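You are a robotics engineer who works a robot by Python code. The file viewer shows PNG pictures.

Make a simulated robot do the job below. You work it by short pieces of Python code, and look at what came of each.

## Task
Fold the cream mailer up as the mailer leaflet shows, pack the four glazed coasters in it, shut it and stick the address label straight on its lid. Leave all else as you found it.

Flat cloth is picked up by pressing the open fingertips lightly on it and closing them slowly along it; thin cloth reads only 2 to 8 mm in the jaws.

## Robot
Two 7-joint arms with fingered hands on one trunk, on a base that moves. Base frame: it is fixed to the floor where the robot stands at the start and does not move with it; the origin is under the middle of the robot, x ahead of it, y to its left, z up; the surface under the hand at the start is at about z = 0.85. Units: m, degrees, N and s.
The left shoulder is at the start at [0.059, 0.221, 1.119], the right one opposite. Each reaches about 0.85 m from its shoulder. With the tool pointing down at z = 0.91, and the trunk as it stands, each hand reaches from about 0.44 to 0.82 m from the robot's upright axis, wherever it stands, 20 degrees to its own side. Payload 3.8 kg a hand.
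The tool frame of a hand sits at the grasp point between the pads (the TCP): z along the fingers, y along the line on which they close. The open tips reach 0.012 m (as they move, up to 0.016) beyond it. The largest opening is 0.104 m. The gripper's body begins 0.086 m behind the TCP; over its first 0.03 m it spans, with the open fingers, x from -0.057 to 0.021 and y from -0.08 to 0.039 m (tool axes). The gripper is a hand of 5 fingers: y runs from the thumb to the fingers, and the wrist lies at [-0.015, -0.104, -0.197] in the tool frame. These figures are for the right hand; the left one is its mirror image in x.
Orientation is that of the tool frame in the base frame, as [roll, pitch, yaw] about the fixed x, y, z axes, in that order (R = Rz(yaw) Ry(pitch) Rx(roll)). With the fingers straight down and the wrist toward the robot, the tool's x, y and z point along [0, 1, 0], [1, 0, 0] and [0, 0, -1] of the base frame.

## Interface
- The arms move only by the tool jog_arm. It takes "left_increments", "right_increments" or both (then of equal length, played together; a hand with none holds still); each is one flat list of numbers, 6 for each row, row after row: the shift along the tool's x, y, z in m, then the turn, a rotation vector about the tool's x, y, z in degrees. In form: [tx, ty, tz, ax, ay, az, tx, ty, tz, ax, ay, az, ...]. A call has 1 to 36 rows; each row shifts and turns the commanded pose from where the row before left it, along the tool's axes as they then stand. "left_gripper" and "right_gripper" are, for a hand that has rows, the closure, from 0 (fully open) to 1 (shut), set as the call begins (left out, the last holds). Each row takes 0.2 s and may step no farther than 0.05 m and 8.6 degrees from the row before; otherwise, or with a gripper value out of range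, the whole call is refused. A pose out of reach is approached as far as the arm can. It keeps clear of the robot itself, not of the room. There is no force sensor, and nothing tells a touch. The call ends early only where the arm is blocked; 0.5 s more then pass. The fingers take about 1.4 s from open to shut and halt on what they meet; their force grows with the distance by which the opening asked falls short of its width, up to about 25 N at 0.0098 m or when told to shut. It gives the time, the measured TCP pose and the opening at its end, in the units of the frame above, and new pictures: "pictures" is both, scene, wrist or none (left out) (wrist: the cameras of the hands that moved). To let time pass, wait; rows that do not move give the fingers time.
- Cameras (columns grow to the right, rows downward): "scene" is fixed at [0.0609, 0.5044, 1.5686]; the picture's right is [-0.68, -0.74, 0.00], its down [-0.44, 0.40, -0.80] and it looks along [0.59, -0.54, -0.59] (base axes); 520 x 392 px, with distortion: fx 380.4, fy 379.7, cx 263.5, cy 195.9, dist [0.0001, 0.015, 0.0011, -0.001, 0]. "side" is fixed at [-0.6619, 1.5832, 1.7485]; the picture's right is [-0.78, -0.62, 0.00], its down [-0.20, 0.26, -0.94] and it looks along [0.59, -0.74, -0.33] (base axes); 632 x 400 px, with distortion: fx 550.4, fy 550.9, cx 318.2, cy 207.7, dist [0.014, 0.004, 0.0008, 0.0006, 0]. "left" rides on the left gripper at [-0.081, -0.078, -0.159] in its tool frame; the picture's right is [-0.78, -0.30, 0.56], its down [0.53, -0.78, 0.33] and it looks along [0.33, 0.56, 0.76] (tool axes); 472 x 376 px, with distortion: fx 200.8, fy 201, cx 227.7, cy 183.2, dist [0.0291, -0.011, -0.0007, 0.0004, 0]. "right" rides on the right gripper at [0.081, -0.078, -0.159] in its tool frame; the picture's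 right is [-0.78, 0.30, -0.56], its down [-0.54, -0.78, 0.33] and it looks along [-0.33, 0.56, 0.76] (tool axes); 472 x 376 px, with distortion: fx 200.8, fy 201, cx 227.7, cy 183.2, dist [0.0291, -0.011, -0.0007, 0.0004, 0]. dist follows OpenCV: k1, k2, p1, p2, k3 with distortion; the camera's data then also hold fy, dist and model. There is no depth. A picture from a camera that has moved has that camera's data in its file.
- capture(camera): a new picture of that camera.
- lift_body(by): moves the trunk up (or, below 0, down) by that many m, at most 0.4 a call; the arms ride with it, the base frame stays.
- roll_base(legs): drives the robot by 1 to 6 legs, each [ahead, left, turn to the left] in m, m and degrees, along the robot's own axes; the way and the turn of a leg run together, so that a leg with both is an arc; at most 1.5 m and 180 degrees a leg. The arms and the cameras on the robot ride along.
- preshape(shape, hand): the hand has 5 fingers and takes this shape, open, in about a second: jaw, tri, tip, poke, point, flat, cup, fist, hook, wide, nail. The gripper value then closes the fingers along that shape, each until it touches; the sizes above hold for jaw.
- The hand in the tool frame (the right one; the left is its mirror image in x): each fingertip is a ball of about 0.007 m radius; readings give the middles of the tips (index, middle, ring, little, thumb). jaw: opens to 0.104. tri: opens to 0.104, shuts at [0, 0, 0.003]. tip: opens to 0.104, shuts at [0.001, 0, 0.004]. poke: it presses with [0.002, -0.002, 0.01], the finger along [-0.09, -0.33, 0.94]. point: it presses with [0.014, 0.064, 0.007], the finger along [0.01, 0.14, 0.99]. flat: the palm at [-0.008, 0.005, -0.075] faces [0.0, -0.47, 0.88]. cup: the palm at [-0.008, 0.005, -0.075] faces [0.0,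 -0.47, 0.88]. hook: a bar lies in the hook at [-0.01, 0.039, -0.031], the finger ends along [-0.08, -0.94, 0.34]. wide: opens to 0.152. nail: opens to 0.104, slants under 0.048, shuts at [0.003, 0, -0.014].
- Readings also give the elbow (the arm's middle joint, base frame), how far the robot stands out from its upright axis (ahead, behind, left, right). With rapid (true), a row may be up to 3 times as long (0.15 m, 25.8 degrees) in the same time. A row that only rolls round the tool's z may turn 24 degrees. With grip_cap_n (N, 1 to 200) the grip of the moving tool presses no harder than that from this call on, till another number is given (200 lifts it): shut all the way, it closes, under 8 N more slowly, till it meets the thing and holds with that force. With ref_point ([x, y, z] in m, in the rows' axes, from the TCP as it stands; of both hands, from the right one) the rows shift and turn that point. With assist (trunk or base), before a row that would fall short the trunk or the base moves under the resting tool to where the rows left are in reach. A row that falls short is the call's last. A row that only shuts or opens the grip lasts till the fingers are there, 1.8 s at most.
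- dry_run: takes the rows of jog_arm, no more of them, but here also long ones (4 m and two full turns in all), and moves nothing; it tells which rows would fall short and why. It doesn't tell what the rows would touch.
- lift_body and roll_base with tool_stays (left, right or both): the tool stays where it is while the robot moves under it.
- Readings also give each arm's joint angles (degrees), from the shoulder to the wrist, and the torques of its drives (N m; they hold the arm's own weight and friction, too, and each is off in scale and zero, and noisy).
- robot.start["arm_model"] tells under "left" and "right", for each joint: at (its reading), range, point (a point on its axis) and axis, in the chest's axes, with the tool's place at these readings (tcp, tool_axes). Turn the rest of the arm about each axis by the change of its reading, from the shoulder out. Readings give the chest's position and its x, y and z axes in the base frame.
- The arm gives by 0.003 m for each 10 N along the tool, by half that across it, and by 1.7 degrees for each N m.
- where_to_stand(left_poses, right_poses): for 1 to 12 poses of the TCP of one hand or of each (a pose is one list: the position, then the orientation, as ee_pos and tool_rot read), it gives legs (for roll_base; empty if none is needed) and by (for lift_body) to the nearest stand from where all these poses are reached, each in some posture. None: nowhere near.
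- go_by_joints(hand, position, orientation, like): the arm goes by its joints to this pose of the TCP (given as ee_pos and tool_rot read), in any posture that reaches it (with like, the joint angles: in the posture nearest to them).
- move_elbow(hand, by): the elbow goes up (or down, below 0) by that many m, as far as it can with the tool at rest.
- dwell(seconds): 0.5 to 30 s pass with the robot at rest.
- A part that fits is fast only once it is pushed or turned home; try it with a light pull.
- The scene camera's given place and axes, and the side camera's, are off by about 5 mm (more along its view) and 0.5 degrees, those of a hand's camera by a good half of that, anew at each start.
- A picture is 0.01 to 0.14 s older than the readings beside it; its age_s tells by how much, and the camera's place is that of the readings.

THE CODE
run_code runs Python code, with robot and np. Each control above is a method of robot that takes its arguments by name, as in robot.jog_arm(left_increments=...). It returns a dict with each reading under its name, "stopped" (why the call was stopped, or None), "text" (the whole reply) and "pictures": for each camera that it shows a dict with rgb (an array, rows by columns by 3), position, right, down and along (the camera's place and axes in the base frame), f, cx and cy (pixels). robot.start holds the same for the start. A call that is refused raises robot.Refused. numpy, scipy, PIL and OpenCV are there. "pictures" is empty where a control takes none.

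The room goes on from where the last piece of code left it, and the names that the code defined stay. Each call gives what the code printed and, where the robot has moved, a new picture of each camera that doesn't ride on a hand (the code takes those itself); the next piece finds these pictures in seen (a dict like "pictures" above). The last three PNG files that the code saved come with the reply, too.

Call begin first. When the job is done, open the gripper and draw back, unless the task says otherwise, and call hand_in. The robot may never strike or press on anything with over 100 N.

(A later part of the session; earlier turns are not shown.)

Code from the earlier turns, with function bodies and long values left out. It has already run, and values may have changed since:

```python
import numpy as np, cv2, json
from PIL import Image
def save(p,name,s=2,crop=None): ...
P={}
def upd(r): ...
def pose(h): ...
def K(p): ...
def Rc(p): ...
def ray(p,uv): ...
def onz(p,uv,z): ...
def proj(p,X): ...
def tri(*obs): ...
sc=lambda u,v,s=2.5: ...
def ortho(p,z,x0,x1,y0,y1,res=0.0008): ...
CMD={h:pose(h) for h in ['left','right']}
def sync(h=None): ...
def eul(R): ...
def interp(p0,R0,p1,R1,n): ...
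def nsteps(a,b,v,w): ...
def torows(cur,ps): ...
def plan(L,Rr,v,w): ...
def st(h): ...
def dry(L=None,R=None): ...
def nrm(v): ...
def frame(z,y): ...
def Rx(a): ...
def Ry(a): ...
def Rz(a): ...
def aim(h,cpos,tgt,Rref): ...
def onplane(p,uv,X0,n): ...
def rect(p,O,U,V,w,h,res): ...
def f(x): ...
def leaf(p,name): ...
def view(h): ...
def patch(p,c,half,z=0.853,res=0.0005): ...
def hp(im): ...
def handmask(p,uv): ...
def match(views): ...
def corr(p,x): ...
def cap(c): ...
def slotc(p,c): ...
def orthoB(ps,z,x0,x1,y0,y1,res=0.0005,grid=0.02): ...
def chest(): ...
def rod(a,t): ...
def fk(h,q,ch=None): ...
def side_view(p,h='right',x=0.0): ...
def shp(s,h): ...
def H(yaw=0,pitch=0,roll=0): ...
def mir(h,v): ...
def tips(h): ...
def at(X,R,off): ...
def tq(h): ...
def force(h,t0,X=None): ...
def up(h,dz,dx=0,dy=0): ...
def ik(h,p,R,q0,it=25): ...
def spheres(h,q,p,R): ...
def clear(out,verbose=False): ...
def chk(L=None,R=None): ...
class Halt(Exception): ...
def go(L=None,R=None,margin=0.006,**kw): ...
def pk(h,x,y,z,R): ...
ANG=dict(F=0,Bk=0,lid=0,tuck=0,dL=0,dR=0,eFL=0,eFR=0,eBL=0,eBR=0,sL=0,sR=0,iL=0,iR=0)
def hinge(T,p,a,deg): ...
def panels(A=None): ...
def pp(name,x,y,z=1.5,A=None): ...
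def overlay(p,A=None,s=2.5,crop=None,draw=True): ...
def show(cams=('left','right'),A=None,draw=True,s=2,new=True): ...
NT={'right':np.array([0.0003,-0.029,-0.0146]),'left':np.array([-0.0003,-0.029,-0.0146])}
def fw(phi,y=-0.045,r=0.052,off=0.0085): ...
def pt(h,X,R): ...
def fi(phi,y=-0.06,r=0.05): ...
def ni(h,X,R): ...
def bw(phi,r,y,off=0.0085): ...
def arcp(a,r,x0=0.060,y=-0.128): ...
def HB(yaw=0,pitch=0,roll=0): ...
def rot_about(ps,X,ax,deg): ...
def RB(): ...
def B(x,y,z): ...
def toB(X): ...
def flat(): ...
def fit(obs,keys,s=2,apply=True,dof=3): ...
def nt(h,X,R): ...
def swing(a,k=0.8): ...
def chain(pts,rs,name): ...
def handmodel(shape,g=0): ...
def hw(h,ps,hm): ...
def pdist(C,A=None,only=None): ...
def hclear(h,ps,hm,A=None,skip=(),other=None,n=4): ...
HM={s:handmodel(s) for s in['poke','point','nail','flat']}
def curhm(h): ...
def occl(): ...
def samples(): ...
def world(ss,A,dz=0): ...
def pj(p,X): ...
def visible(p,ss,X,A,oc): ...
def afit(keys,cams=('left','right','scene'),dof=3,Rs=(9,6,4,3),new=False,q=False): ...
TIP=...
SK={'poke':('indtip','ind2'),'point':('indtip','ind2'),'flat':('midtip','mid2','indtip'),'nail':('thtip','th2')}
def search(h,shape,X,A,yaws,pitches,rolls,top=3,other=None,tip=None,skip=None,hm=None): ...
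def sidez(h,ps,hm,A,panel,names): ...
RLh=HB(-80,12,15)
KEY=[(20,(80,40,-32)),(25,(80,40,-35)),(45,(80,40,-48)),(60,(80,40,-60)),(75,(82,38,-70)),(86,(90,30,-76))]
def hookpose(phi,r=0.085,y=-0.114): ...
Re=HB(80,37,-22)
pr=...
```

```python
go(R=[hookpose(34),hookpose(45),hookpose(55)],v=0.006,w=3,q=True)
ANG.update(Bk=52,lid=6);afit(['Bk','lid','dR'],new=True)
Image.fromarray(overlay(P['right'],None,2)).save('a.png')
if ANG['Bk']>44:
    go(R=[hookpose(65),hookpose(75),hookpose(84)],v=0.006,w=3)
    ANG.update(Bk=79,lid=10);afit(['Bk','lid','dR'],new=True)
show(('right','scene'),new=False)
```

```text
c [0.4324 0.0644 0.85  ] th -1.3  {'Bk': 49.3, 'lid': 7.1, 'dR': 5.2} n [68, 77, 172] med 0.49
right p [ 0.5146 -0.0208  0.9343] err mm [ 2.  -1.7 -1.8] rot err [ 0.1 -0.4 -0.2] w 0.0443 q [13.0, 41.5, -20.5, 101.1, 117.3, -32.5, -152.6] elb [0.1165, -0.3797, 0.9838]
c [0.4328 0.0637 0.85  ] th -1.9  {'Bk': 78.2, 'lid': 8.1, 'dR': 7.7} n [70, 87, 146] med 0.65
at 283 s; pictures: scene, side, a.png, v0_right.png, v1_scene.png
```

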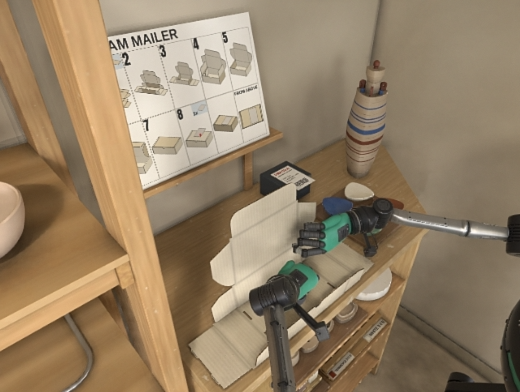

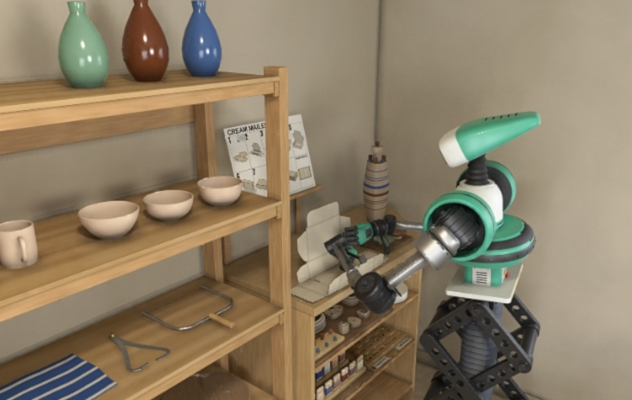

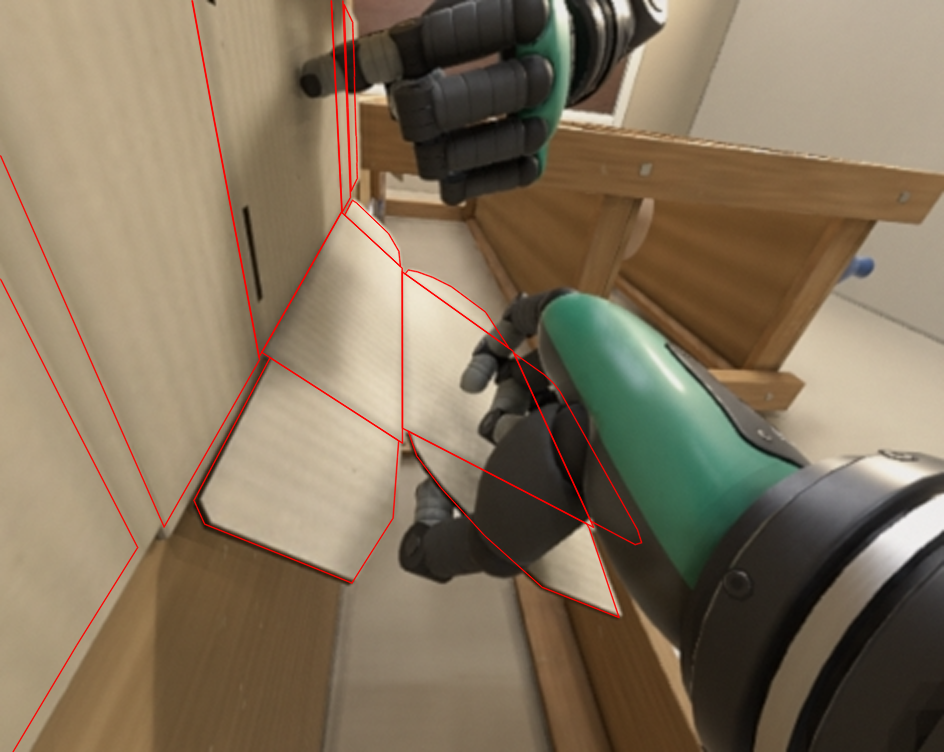

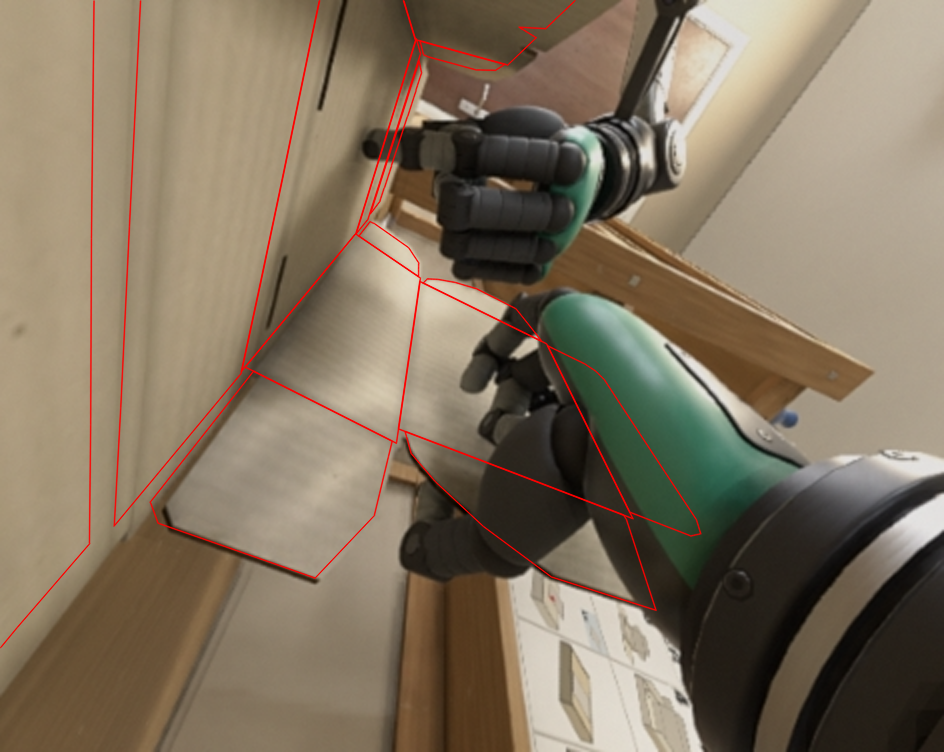

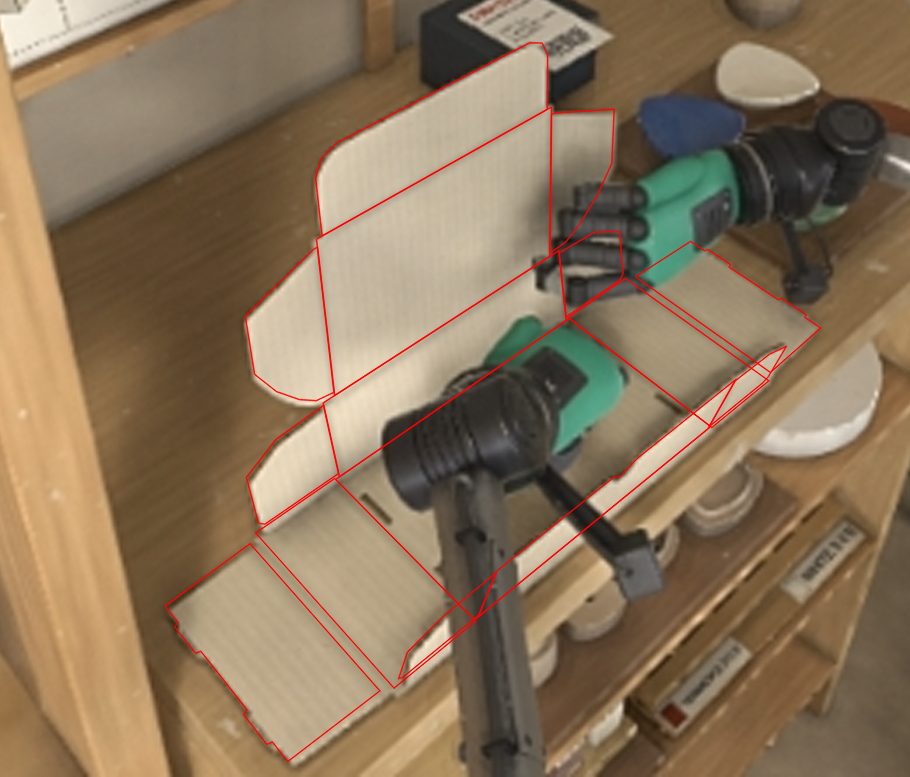

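```python
Rk=CMD['right'][1]
def hook2(phi,lw=92,R=None):
    A=dict(Bk=phi,lid=lw-phi,dR=6);return nt('right',pp('dR',152,-114,-7,A),Rk if R is None else R),A
print(toB(tips('right')[4]))
for phi,lw in((80,88),(90,94),(100,98),(110,100),(116,100)):
    for R in(Rk,HB(88,32,-73),HB(92,28,-74)):
        ps,A=hook2(phi,lw,R);print(phi,toB(ps[0]+ps[1]@NT['right']),hclear('right',ps,HM['nail'],A,SK['nail'],('left',pose('left'),HM['poke'])))
    print('   L',hclear('left',pose('left'),HM['poke'],A,SK['poke'],None,3))
```

```text
[ 0.0858 -0.1146  0.0827]
80 [ 0.0842 -0.1148  0.0863] [(0.2, 'dR', 'th1'), (6.3, 'iR', 'cam'), (9.3, 'table', 'cam'), (9.5, 'coasters', 'cam')]
80 [ 0.0842 -0.1148  0.0863] [(-0.0, 'dR', 'th1'), (9.2, 'lid', 'ring2'), (10.0, 'iR', 'cam'), (11.4, 'coasters', 'cam')]
80 [ 0.0842 -0.1148  0.0863] [(-0.3, 'dR', 'th1'), (9.6, 'lid', 'ring2'), (9.8, 'coasters', 'cam'), (10.2, 'iR', 'cam')]
   L [(15.3, 'floor', 'th2'), (18.3, 'table', 'th2'), (19.0, 'F', 'th0')]
90 [ 0.0709 -0.1148  0.0879] [(-0.4, 'dR', 'th1'), (6.9, 'lid', 'ring2'), (7.9, 'iR', 'cam'), (10.9, 'table', 'cam')]
90 [ 0.0709 -0.1148  0.0879] [(-0.6, 'dR', 'th1'), (5.6, 'lid', 'ring2'), (11.6, 'iR', 'cam'), (14.6, 'table', 'cam')]
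90 [ 0.0709 -0.1148  0.0879] [(-0.8, 'dR', 'th1'), (6.1, 'lid', 'ring2'), (11.8, 'iR', 'cam'), (14.8, 'table', 'cam')]
   L [(15.3, 'floor', 'th2'), (18.3, 'table', 'th2'), (19.0, 'F', 'th0')]
100 [ 0.0584 -0.1148  0.0872] [(-0.7, 'dR', 'th1'), (4.5, 'lid', 'ring2'), (7.4, 'iR', 'cam'), (10.2, 'table', 'cam')]
100 [ 0.0584 -0.1148  0.0872] [(-1.4, 'dR', 'lit2'), (3.2, 'lid', 'ring2'), (11.6, 'iR', 'cam'), (13.2, 'other ring0', 'ind1')]
100 [ 0.0584 -0.1148  0.0872] [(-1.2, 'dR', 'th1'), (3.7, 'lid', 'ring2'), (11.6, 'iR', 'cam'), (12.6, 'other ring0', 'ind1')]
   L [(15.3, 'floor', 'th2'), (18.3, 'table', 'th2'), (19.0, 'F', 'th0')]
110 [ 0.0471 -0.1148  0.0845] [(-1.4, 'dR', 'lit2'), (3.3, 'lid', 'ring2'), (7.5, 'table', 'cam'), (8.5, 'iR', 'cam')]
110 [ 0.0471 -0.1148  0.0845] [(-3.2, 'dR', 'lit2'), (1.6, 'lid', 'lit1'), (10.7, 'other mid0', 'ind1'), (11.2, 'table', 'cam')]
110 [ 0.0471 -0.1148  0.0845] [(-2.1, 'dR', 'lit2'), (2.4, 'lid', 'ring2'), (10.3, 'other mid0', 'ind1'), (11.5, 'table', 'cam')]
   L [(13.6, 'lid', 'lit1'), (15.3, 'floor', 'th2'), (17.6, 'Bk', 'lit1')]
116 [ 0.0411 -0.1148  0.082 ] [(-1.4, 'dR', 'lit2'), (3.3, 'lid', 'ring2'), (5.0, 'table', 'cam'), (9.9, 'iR', 'cam')]
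116 [ 0.0411 -0.1148  0.082 ] [(-3.2, 'dR', 'lit2'), (1.6, 'lid', 'lit1'), (9.1, 'table', 'cam'), (9.9, 'other mid0', 'ind1')]
116 [ 0.0411 -0.1148  0.082 ] [(-2.1, 'dR', 'lit2'), (2.4, 'lid', 'ring2'), (9.2, 'table', 'cam'), (9.6, 'other mid0', 'ind1')]
   L [(7.3, 'lid', 'lit1'), (13.5, 'Bk', 'lit1'), (15.3, 'floor', 'th2')]
at 283 s; pictures: none, as the robot has not moved
```

```python
Rk=HB(90,30,-74)
go(R=[hook2(90,94)[0],hook2(100,98)[0]],v=0.005,w=3,q=True)
ANG.update(Bk=96,lid=2);afit(['Bk','lid','dR'],new=True)
go(R=[hook2(110,100)[0],hook2(118,100)[0]],v=0.005,w=3)
ANG.update(Bk=112,lid=-8);afit(['Bk','lid','dR'],new=True)
show(('right','scene'),new=False)
```

```text
c [0.4311 0.063  0.85  ] th -1.8  {'Bk': 95.6, 'lid': 1.0, 'dR': 4.8} n [68, 78, 119] med 0.51
right p [ 0.4675 -0.0216  0.9321] err mm [ 1.5 -1.1  0.3] rot err [-0.  -0.6  0.1] w 0.0443 q [4.4, 46.4, -19.6, 111.0, 117.7, -26.4, -151.9] elb [0.0896, -0.4041, 0.9945]
c [0.4282 0.0649 0.85  ] th -2.8  {'Bk': 103.1, 'lid': 5.1, 'dR': 16.4} n [64, 99, 147] med 0.48
at 286 s; pictures: scene, side, v0_right.png, v1_scene.png
```

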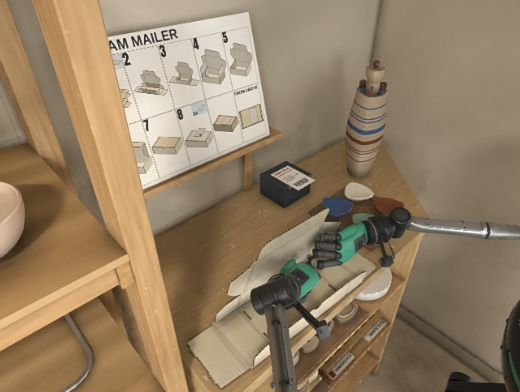

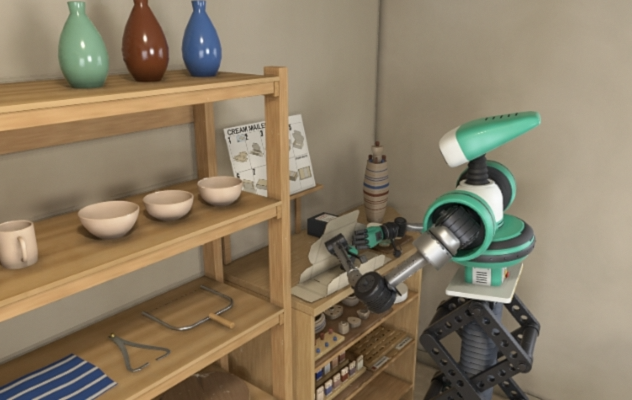

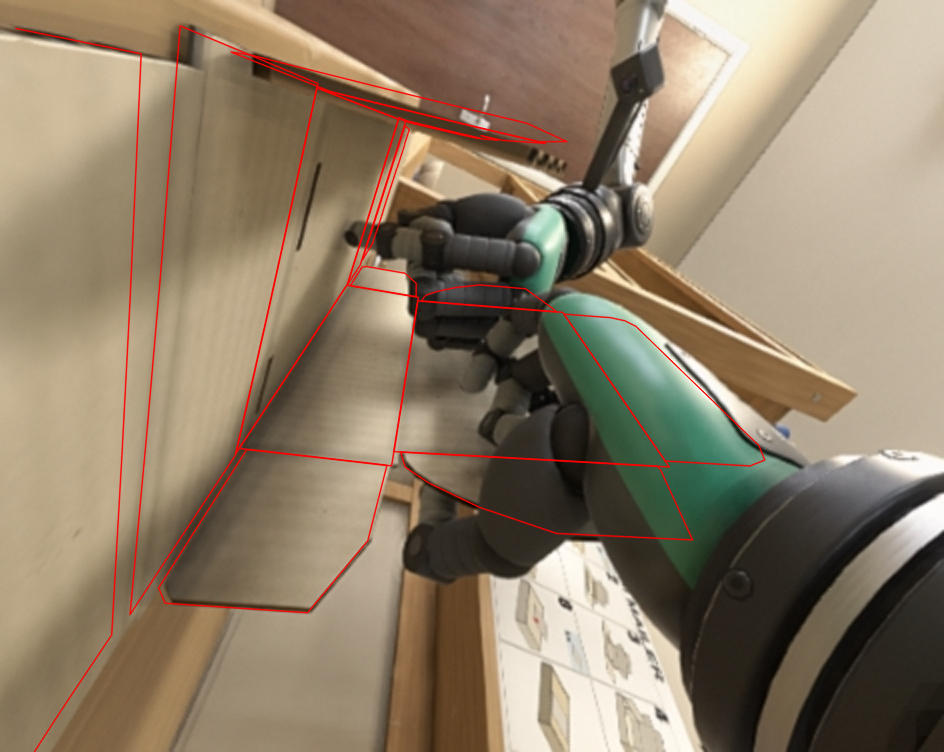

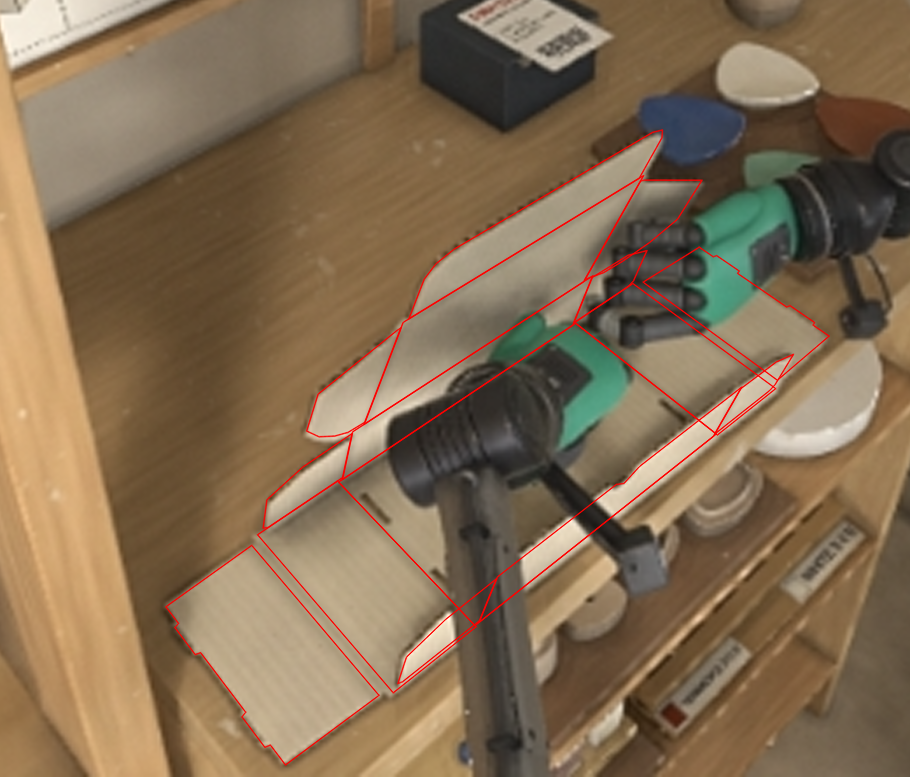

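```python
go(R=up('right',-0.001,-0.006,0.002),v=0.003,q=True)
upd(robot.dwell(seconds=15))
afit(['Bk','lid','dR'],new=True)
Image.fromarray(overlay(P['scene'],None,3.5,(140,170,400,392))).save('a.png')
go(R=[hook2(105,98)[0],hook2(90,94)[0],hook2(78,86)[0]],v=0.006,q=True)
ANG.update(Bk=86,lid=3,dR=5);afit(['Bk','lid','dR'],new=True)
show(('right','scene'),new=False)
```

```text
c [0.4281 0.066  0.85  ] th -3.4  {'Bk': 107.6, 'lid': -0.0, 'dR': 18.9} n [63, 91, 138] med 0.73
c [0.4267 0.0668 0.85  ] th -3.5  {'Bk': 81.6, 'lid': 6.9, 'dR': 7.9} n [66, 74, 160] med 0.45
at 305 s; pictures: scene, side, a.png, v0_right.png, v1_scene.png
```

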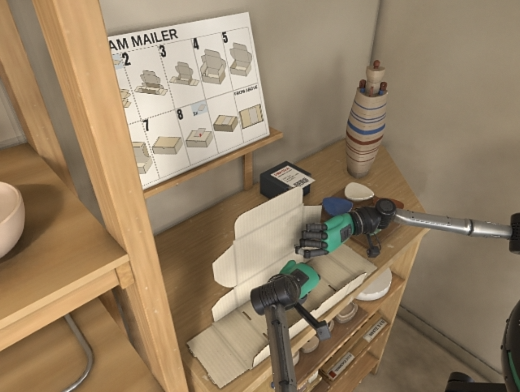

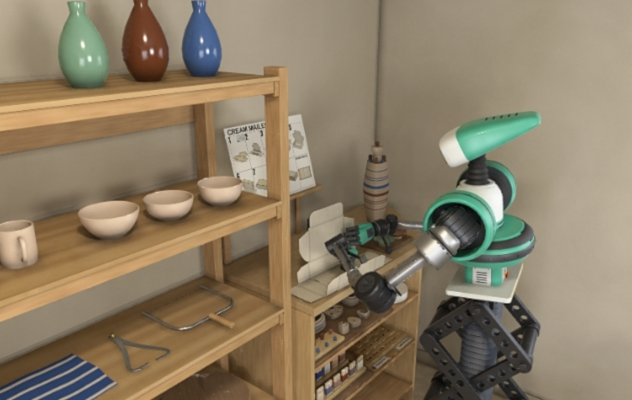

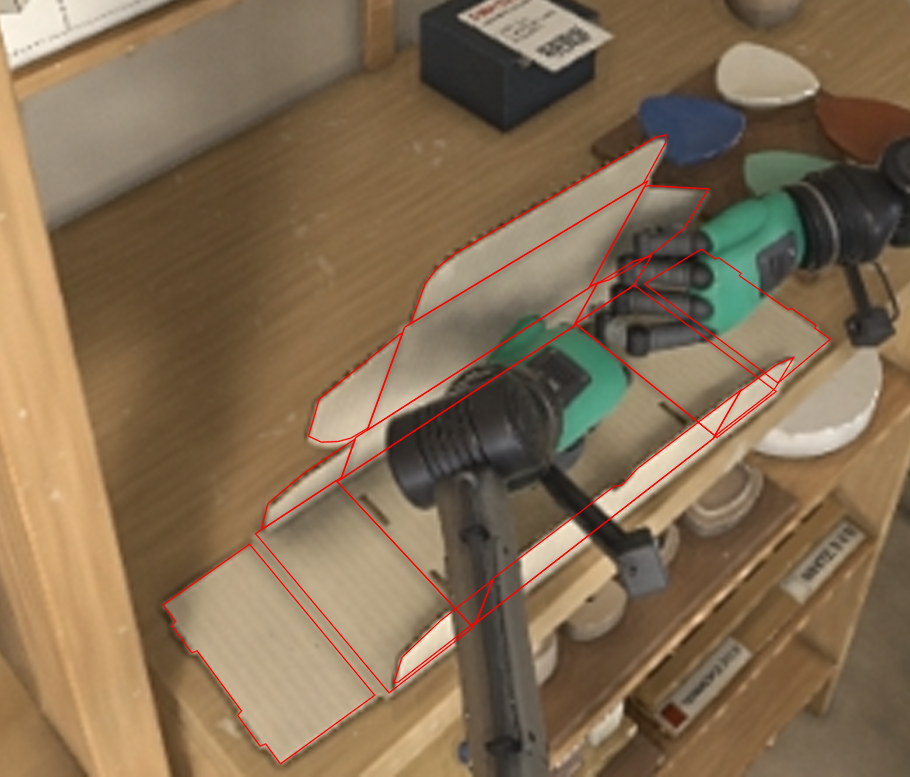

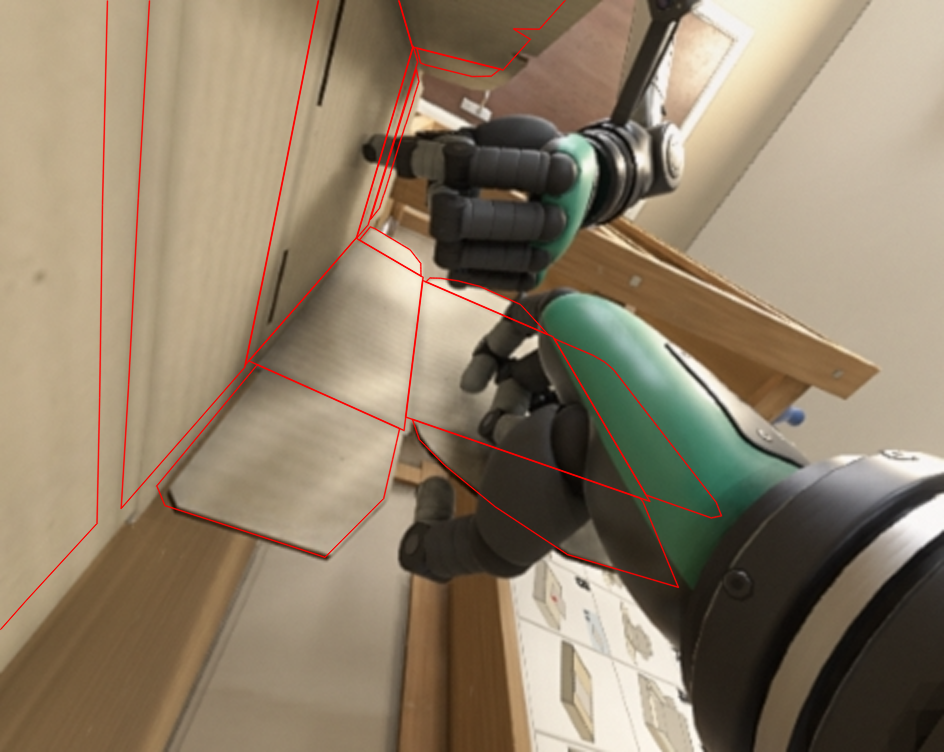

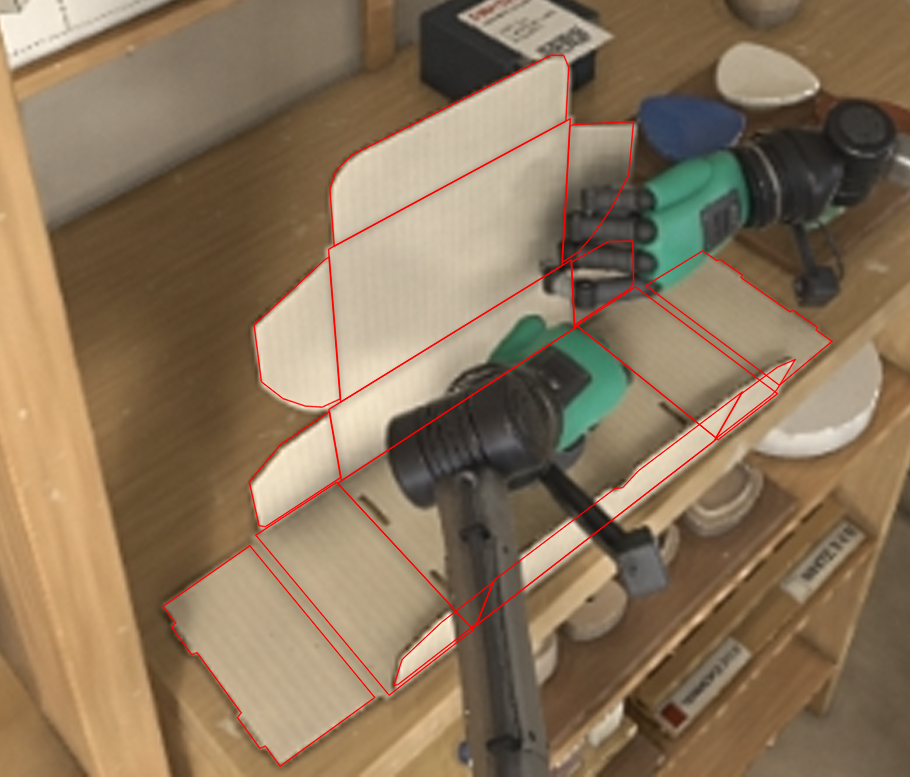

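```python
A=dict(ANG)
x1=nt('right',pp('dR',146,-128,-9),Rk);x2=nt('right',pp('dR',146,-142,-8),HB(88,30,-68));x3=nt('right',pp('dR',150,-150,20),HB(85,28,-60));x4=nt('right',B(0.03,-0.2,0.16),HB(70,25,-20))
for ps in(x1,x2,x3,x4):print(hclear('right',ps,HM['nail'],None,(),('left',pose('left'),HM['poke'])))
ANG.update(dR=7)
for phi in(80,120):
    print(phi);res=[]
    for s_ in('point','poke'):
      res=[]
      for y in range(75,131,10):
        for p in range(0,41,10):
            for r in range(0,51,10):
                ps=at(bw(phi,0.05,-0.055,0.009),HB(y,p,r),TIP[s_]);A=dict(Bk=phi,lid=5)
                if sidez('right',ps,HM[s_],A,'lid',('ind0','ind1','mid','ring','lit','th2','thtip')).max()>-0.004: continue
                c=hclear('right',ps,HM[s_],A,SK[s_],None,2);q,e=ik('right',*ps,[60,35,-55,60,110,-80,-80],30);res.append((c[0][0]-e*3000,y,p,r,c,np.round(q),round(e,3)))
      res.sort(key=lambda t:-t[0])
      for t in res[:3]:print('  ',s_,t[1:])
```

```text
[(2.1, 'dR', 'thtip'), (4.5, 'coasters', 'cam'), (6.4, 'table', 'cam'), (7.1, 'iR', 'cam')]
[(1.8, 'dR', 'lit2'), (13.1, 'lid', 'indtip'), (14.8, 'eBR', 'thtip'), (15.5, 'coasters', 'cam')]
[(17.0, 'dR', 'thtip'), (27.4, 'eBR', 'th2'), (35.1, 'other ring0', 'ind1'), (36.0, 'lid', 'indtip')]
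[(25.3, 'dR', 'indtip'), (46.7, 'lid', 'ind2'), (49.7, 'tuck', 'ind2'), (112.2, 'coasters', 'th2')]
80
   point (95, 0, 20, [(4.8, 'lid', 'ind1'), (6.0, 'dR', 'th2')], array([ 73.,  26., -62.,  39., 105., -90., -65.]), np.float64(0.0))
   point (105, 30, 10, [(4.7, 'Bk', 'ind1'), (4.7, 'lid', 'ind1')], array([ 67.,  20., -50.,  18., 120., -92., -98.]), np.float64(0.0))
   point (95, 10, 20, [(4.0, 'lid', 'thtip'), (4.3, 'dR', 'th2')], array([ 67.,  29., -57.,  42., 111., -86., -68.]), np.float64(0.0))
   poke (105, 20, 20, [(-0.6, 'lid', 'th2'), (2.3, 'Bk', 'th2')], array([ 70.,  18., -55.,  29., 115., -91., -77.]), np.float64(0.0))
   poke (105, 10, 20, [(-0.8, 'lid', 'ind1'), (2.3, 'Bk', 'ind1')], array([ 74.,  16., -60.,  28., 109., -92., -74.]), np.float64(0.0))
   poke (95, 10, 30, [(-0.5, 'lid', 'th2'), (4.5, 'dR', 'th1')], array([ 75.,  12., -59.,  18., 112., -93., -67.]), np.float64(0.0))
120
   point (125, 0, 10, [(16.7, 'Bk', 'ind1'), (16.7, 'lid', 'ind1')], array([ 78.,  15., -65.,  28., 100., -99., -94.]), np.float64(0.0))
   point (95, 0, 30, [(17.1, 'Bk', 'ind1'), (17.4, 'lid', 'ind1')], array([ 71.,  26., -62.,  40., 108., -95., -59.]), np.float64(0.0))
   point (105, 0, 20, [(16.6, 'Bk', 'ind1'), (16.7, 'lid', 'ind1')], array([ 72.,  25., -63.,  43., 105., -94., -69.]), np.float64(0.0))
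   poke (75, 0, 50, [(17.6, 'lid', 'th2'), (17.8, 'Bk', 'th2')], array([ 67.,  21., -58.,  34., 117., -90., -38.]), np.float64(0.0))
   poke (85, 0, 40, [(16.9, 'Bk', 'ind1'), (17.3, 'lid', 'ind1')], array([ 70.,  20., -61.,  36., 112., -91., -46.]), np.float64(0.0))
   poke (95, 10, 40, [(17.0, 'Bk', 'ind1'), (17.2, 'lid', 'ind1')], array([ 71.,  16., -59.,  26., 115., -96., -57.]), np.float64(0.0))
at 305 s; pictures: none, as the robot has not moved
```

```python
go(R=[x1,x2,x3],v=0.006,q=True);go(R=x4,q=True)
go(L=up('left',0.09,-0.01),v=0.015,q=True)
go(L=(B(-0.13,0.06,0.13),HB(-35,20)),q=True)
shp('point','left');shp('point','right')
afit(['F','Bk','lid','dR','dL'],new=True)
Rb=HB(100,6,22);Rf=HB(-15,30)
yq=-0.048
pR=[pt('right',B(0.07,-0.20,0.17),HB(85,10,10)),pt('right',B(0.115,-0.17,0.15),Rb),pt('right',B(0.115,-0.10,0.075),Rb),pt('right',bw(68,0.05,yq,0.009),Rb)]
pL=[pt('left',B(-0.12,0.0,0.12),Rf),pt('left',B(-0.12,yq,0.09),Rf),pt('left',B(-0.11,yq,0.06),Rf),pt('left',fw(64,yq,0.05),Rf)]
for a,b in zip(pR,pL):print(hclear('right',a,HM['point'],None,(),('left',b,HM['point']),3),hclear('left',b,HM['point'],None,(),None,2))
sqR=[pt('right',bw(a,0.05,yq,0.009),Rb) for a in(82,95,108,120)];sqL=[pt('left',fw(a,yq,0.05),Rf) for a in(80,95,108,120)]
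A=dict(F=120,Bk=120,lid=8);print(hclear('right',sqR[-1],HM['point'],A,SK['point'],('left',sqL[-1],HM['point']),3),hclear('left',sqL[-1],HM['point'],A,SK['point'],None,3))
chk(L=pL+sqL,R=pR+sqR);dry(L=pL+sqL,R=pR+sqR);
```

```text
Traceback (most recent call last):
  File "code66", line 2, in <module>
    go(R=[x1,x2,x3],v=0.006,q=True);go(R=x4,q=True)
    ~~^^^^^^^^^^^^^^^^^^^^^^^^^^^^^
  File "code23", line 47, in go
    if bad: raise Halt(str(bad))
            ^^^^^^^^^^^^^^^^^^^^
Halt: {'right coasters': (0.005, 0, 'cam')}
at 305 s; pictures: none, as the robot has not moved
```

```python
x1=nt('right',pp('dR',148,-128,-9),HB(89,30,-70));x2=nt('right',pp('dR',146,-142,-8),HB(88,30,-65))
go(R=[x1,x2,x3],v=0.006,q=True,margin=0.003);go(R=x4,q=True)
go(L=up('left',0.09,-0.01),v=0.015,q=True)
go(L=(B(-0.13,0.06,0.13),HB(-35,20)),q=True)
shp('point','left');shp('point','right')
afit(['F','Bk','lid','dR','dL'],new=True)
Rb=HB(100,6,22);Rf=HB(-15,30)
yq=-0.048
pR=[pt('right',B(0.07,-0.20,0.17),HB(85,10,10)),pt('right',B(0.115,-0.17,0.15),Rb),pt('right',B(0.115,-0.10,0.075),Rb),pt('right',bw(68,0.05,yq,0.009),Rb)]
pL=[pt('left',B(-0.12,0.0,0.12),Rf),pt('left',B(-0.12,yq,0.09),Rf),pt('left',B(-0.11,yq,0.06),Rf),pt('left',fw(64,yq,0.05),Rf)]
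for a,b in zip(pR,pL):print(hclear('right',a,HM['point'],None,(),('left',b,HM['point']),3),hclear('left',b,HM['point'],None,(),None,2))
sqR=[pt('right',bw(a,0.05,yq,0.009),Rb) for a in(82,95,108,120)];sqL=[pt('left',fw(a,yq,0.05),Rf) for a in(80,95,108,120)]
A=dict(F=120,Bk=120,lid=8);print(hclear('right',sqR[-1],HM['point'],A,SK['point'],('left',sqL[-1],HM['point']),3),hclear('left',sqL[-1],HM['point'],A,SK['point'],None,3))
chk(L=pL+sqL,R=pR+sqR);dry(L=pL+sqL,R=pR+sqR);
```

```text
c [0.4259 0.0677 0.85  ] th -3.5  {'F': 79.9, 'Bk': 82.5, 'lid': 5.5, 'dR': 8.9, 'dL': 1.3} n [172, 201, 213] med 0.32
[(43.5, 'dR', 'indtip'), (78.4, 'vase', 'flange'), (97.2, 'lid', 'indtip')] [(64.9, 'F', 'indtip'), (110.0, 'eFL', 'lit1')]
[(42.2, 'dR', 'indtip'), (59.6, 'ledge', 'palm'), (75.4, 'lid', 'indtip')] [(43.0, 'F', 'indtip'), (69.8, 'eFR', 'indtip')]
[(27.6, 'ledge', 'flange'), (32.2, 'dR', 'indtip'), (32.2, 'lid', 'indtip')] [(24.7, 'F', 'indtip'), (58.4, 'eFR', 'indtip')]
[(12.7, 'Bk', 'indtip'), (16.8, 'lid', 'ind2'), (23.1, 'dR', 'th2')] [(13.4, 'F', 'indtip'), (39.1, 'table', 'indtip')]
[(15.7, 'Bk', 'ind1'), (15.9, 'lid', 'ind1'), (24.0, 'dR', 'th2')] [(19.5, 'F', 'ind1'), (46.0, 'table', 'mid1'), (49.0, 'floor', 'ind1')]
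{'right ledge': (0.014, 17, 'wrist'), 'left reach': (np.float64(-0.03390180793953426), 6, [np.float64(8.0), np.float64(55.0), np.float64(-52.0), np.float64(144.0), np.float64(-20.0), np.float64(-45.0), np.float64(59.0)]), 'right reach': (np.float64(-0.023457378973017223), 24, [np.float64(79.0), np.float64(8.0), np.float64(-57.0), np.float64(4.0), np.float64(102.0), np.float64(-101.0), np.float64(-83.0)])} {'left': array([ 19.,  39., -63., 128., -21., -49.,  57.]), 'right': array([  79.,    8.,  -57.,    4.,  102., -101.,  -83.])}
left hand would fall short: row 1, 2, 3 (row 1: joint 4 at its end (1 is at the shoulder); short by 0.054 m and 18.0 degrees; another posture of the arm reaches the last pose; with assist the robot looks for a place from which the rows are in reach)
right hand would fall short: row 2, 3, 4 (row 2: the arm is stretched; short by 0.006 m and 2.0 degrees; another posture of the arm reaches the last pose; with assist the robot looks for a place from which the rows are in reach)
left fingertips at the last pose, as now bent (base frame): [[0.373, 0.025, 0.9], [0.295, 0.076, 0.915], [0.296, 0.091, 0.919], [0.297, 0.104, 0.922], [0.332, 0.034, 0.907]]
right fingertips at the last pose, as now bent (base frame): [[0.473, 0.017, 0.9], [0.52, -0.056, 0.933], [0.536, -0.057, 0.932], [0.548, -0.057, 0.93], [0.48, -0.017, 0.923]]
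at 316 s; pictures: scene, side
```

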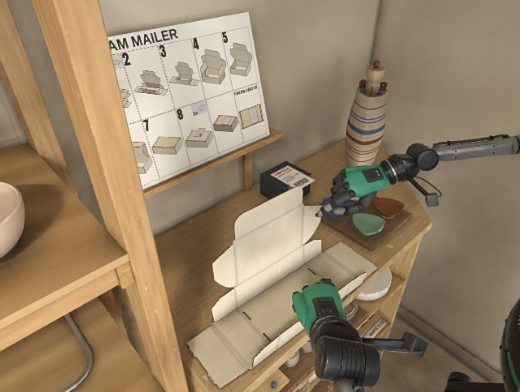

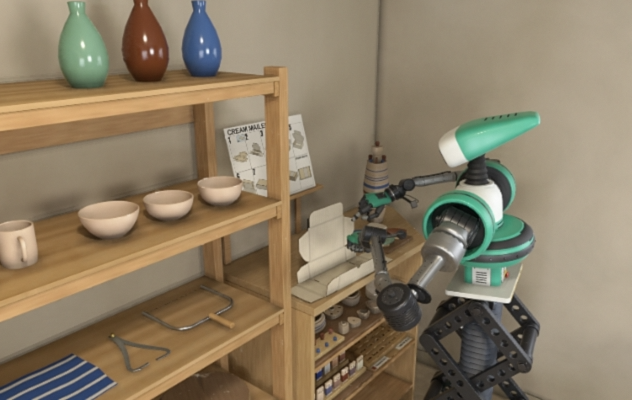

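```python
r=upd(robot.roll_base(legs=[[0.0,0,10]],tool_stays='both'));sync();print(r['robot x, y, heading'])
Rb=HB(98,6,20);Rf=HB(-35,25)
pR=[pt('right',B(0.07,-0.20,0.15),HB(85,10,10)),pt('right',B(0.105,-0.17,0.13),Rb),pt('right',B(0.10,-0.10,0.07),Rb),pt('right',bw(70,0.05,yq,0.009),Rb)]
pL=[pt('left',B(-0.10,0.0,0.11),Rf),pt('left',B(-0.11,yq,0.09),Rf),pt('left',B(-0.105,yq,0.06),Rf),pt('left',fw(66,yq,0.05),Rf)]
for a,b in zip(pR,pL):print(hclear('right',a,HM['point'],None,(),('left',b,HM['point']),3),hclear('left',b,HM['point'],None,(),None,2))
sqR=[pt('right',bw(a,0.05,yq,0.009),Rb) for a in(82,95,108,120)];sqL=[pt('left',fw(a,yq,0.05),Rf) for a in(80,95,108,120)]
A=dict(F=120,Bk=120,lid=8);print(hclear('right',sqR[-1],HM['point'],A,SK['point'],('left',sqL[-1],HM['point']),3),hclear('left',sqL[-1],HM['point'],A,SK['point'],None,3))
chk(L=pL+sqL,R=pR+sqR);dry(L=pL+sqL,R=pR+sqR);
```

```text
[-0.0602, 0.001, 22.2]
[(43.4, 'dR', 'indtip'), (78.4, 'vase', 'flange'), (97.2, 'lid', 'indtip')] [(46.4, 'F', 'indtip'), (74.3, 'eFL', 'lit1')]
[(33.9, 'dR', 'indtip'), (71.8, 'lid', 'indtip'), (75.2, 'eBR', 'indtip')] [(35.1, 'F', 'indtip'), (64.8, 'eFR', 'indtip')]
[(17.5, 'dR', 'indtip'), (17.5, 'lid', 'indtip'), (18.5, 'Bk', 'indtip')] [(19.7, 'F', 'indtip'), (56.1, 'eFR', 'indtip')]
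[(11.1, 'Bk', 'indtip'), (14.5, 'lid', 'ind2'), (19.0, 'dR', 'th2')] [(11.8, 'F', 'indtip'), (39.5, 'table', 'indtip')]
[(15.1, 'Bk', 'ind1'), (15.2, 'lid', 'ind1'), (21.9, 'dR', 'th2')] [(16.7, 'F', 'ind1'), (35.6, 'lid', 'lit0'), (37.3, 'tuck', 'lit0')]
{} {'left': array([ 26.,  32., -55., 118.,  36., -39.,   1.]), 'right': array([ 64.,  54., -68.,  71., 122., -76., -60.])}
every row is in reach
left fingertips at the last pose, as now bent (base frame): [[0.373, 0.024, 0.901], [0.319, 0.097, 0.924], [0.325, 0.112, 0.928], [0.331, 0.123, 0.931], [0.339, 0.046, 0.912]]
right fingertips at the last pose, as now bent (base frame): [[0.471, 0.015, 0.901], [0.516, -0.058, 0.939], [0.532, -0.06, 0.939], [0.545, -0.06, 0.939], [0.478, -0.02, 0.924]]
at 319 s; pictures: scene, side
```

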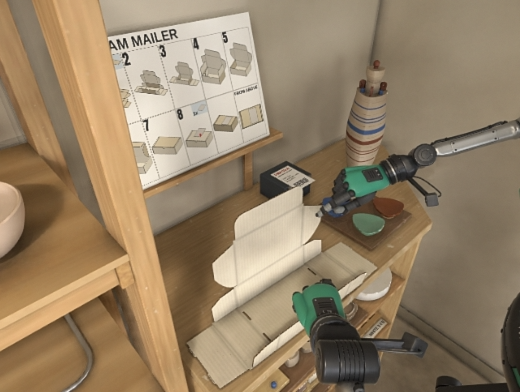

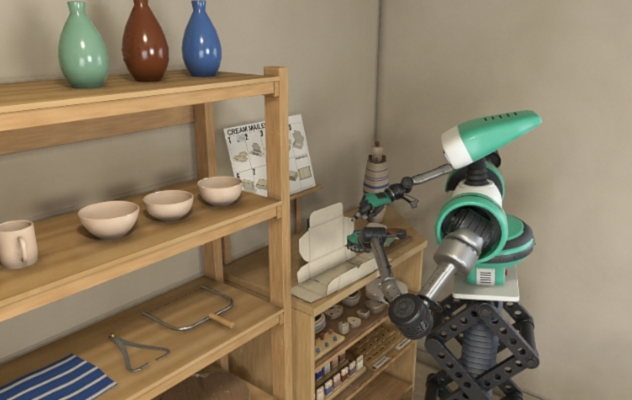

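```python
go(L=pL,R=pR,v=0.02,q=True)
go(L=sqL,R=sqR,v=0.005)
ANG.update(F=114,Bk=114,lid=8);afit(['F','Bk','lid'],new=True)
show(('left','right','scene'),new=False)
```

```text
left p [0.336  0.0694 0.875 ] err mm [-1.7 -0.7  1.4] rot err [-0.1  0.2 -0.3] w 0.0 q [26.7, 32.1, -54.8, 117.5, 36.5, -39.3, 0.6] elb [-0.0546, 0.3876, 0.9679]
right p [ 0.488  -0.0469  0.8902] err mm [-0.1 -1.3  0.4] rot err [-0.1  0.1 -0.6] w 0.0963 q [64.5, 54.8, -68.1, 71.5, 122.0, -75.0, -59.5] elb [0.296, -0.3341, 1.1187]
c [0.4254 0.0678 0.85  ] th -2.5  {'F': 116.2, 'Bk': 117.1, 'lid': 7.5} n [85, 112, 180] med 0.48
at 326 s; pictures: scene, side, v0_left.png, v1_right.png, v2_scene.png
```

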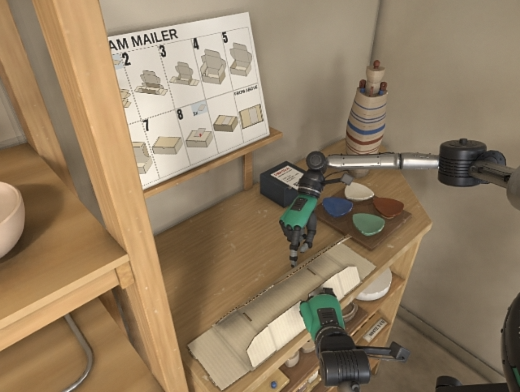

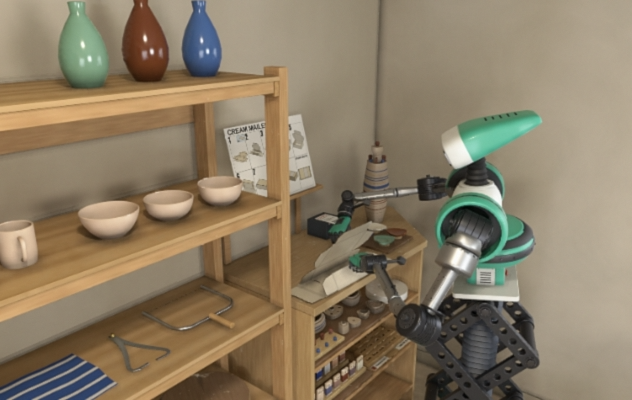

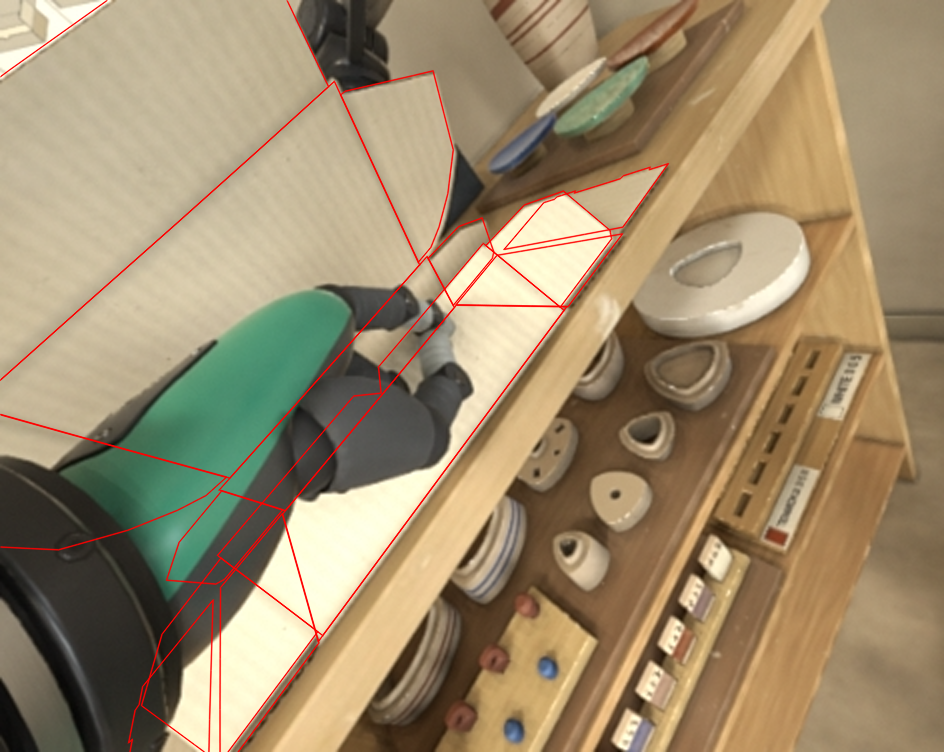

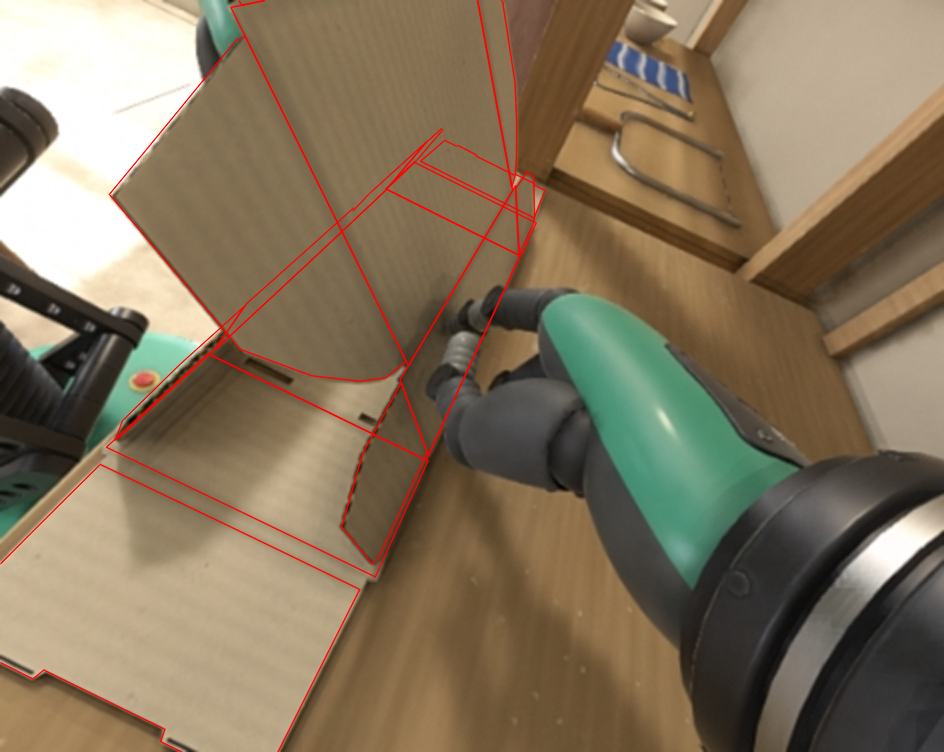

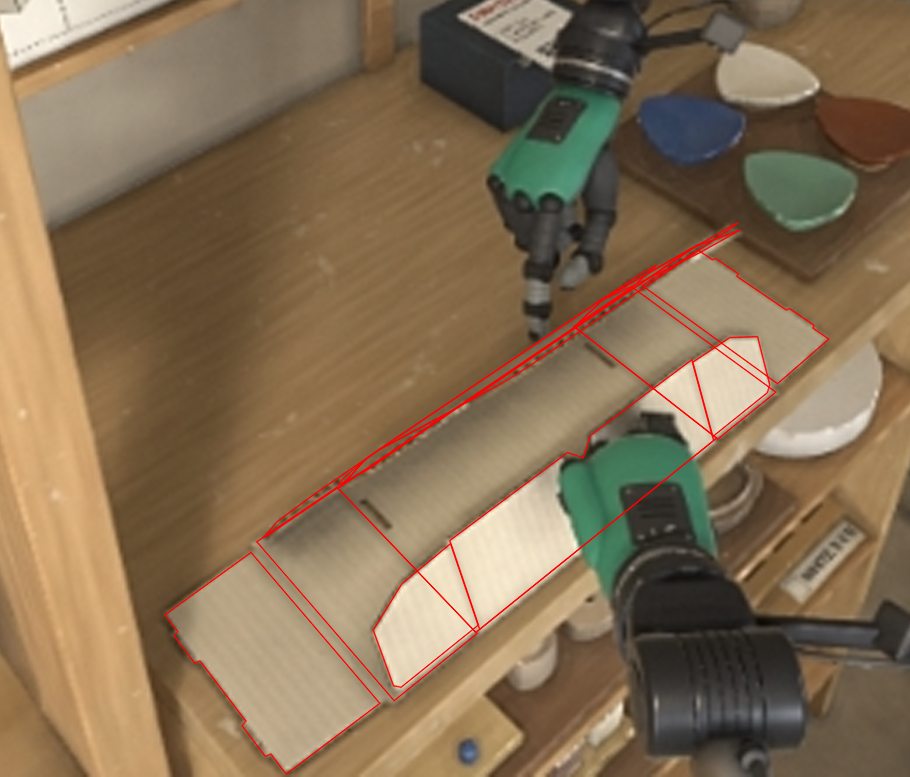

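```python
upd(robot.dwell(seconds=8))
def sq(f,b,**kw): go(L=[pt('left',fw(a,yq,0.05),Rf) for a in f],R=[pt('right',bw(a,0.05,yq,0.009),Rb) for a in b],v=0.006,q=True)
sq((105,90,74),(105,90,74))
upd(robot.dwell(seconds=3))
ANG.update(F=90,Bk=90,lid=6);afit(['F','Bk','lid','dR','dL'],new=True)
show(('scene',),new=False)
```

```text
c [0.4265 0.0683 0.85  ] th -2.2  {'F': 86.5, 'Bk': 93.4, 'lid': 8.3, 'dR': 9.6, 'dL': -3.1} n [83, 105, 231] med 0.45
at 339 s; pictures: scene, side, v0_scene.png
```

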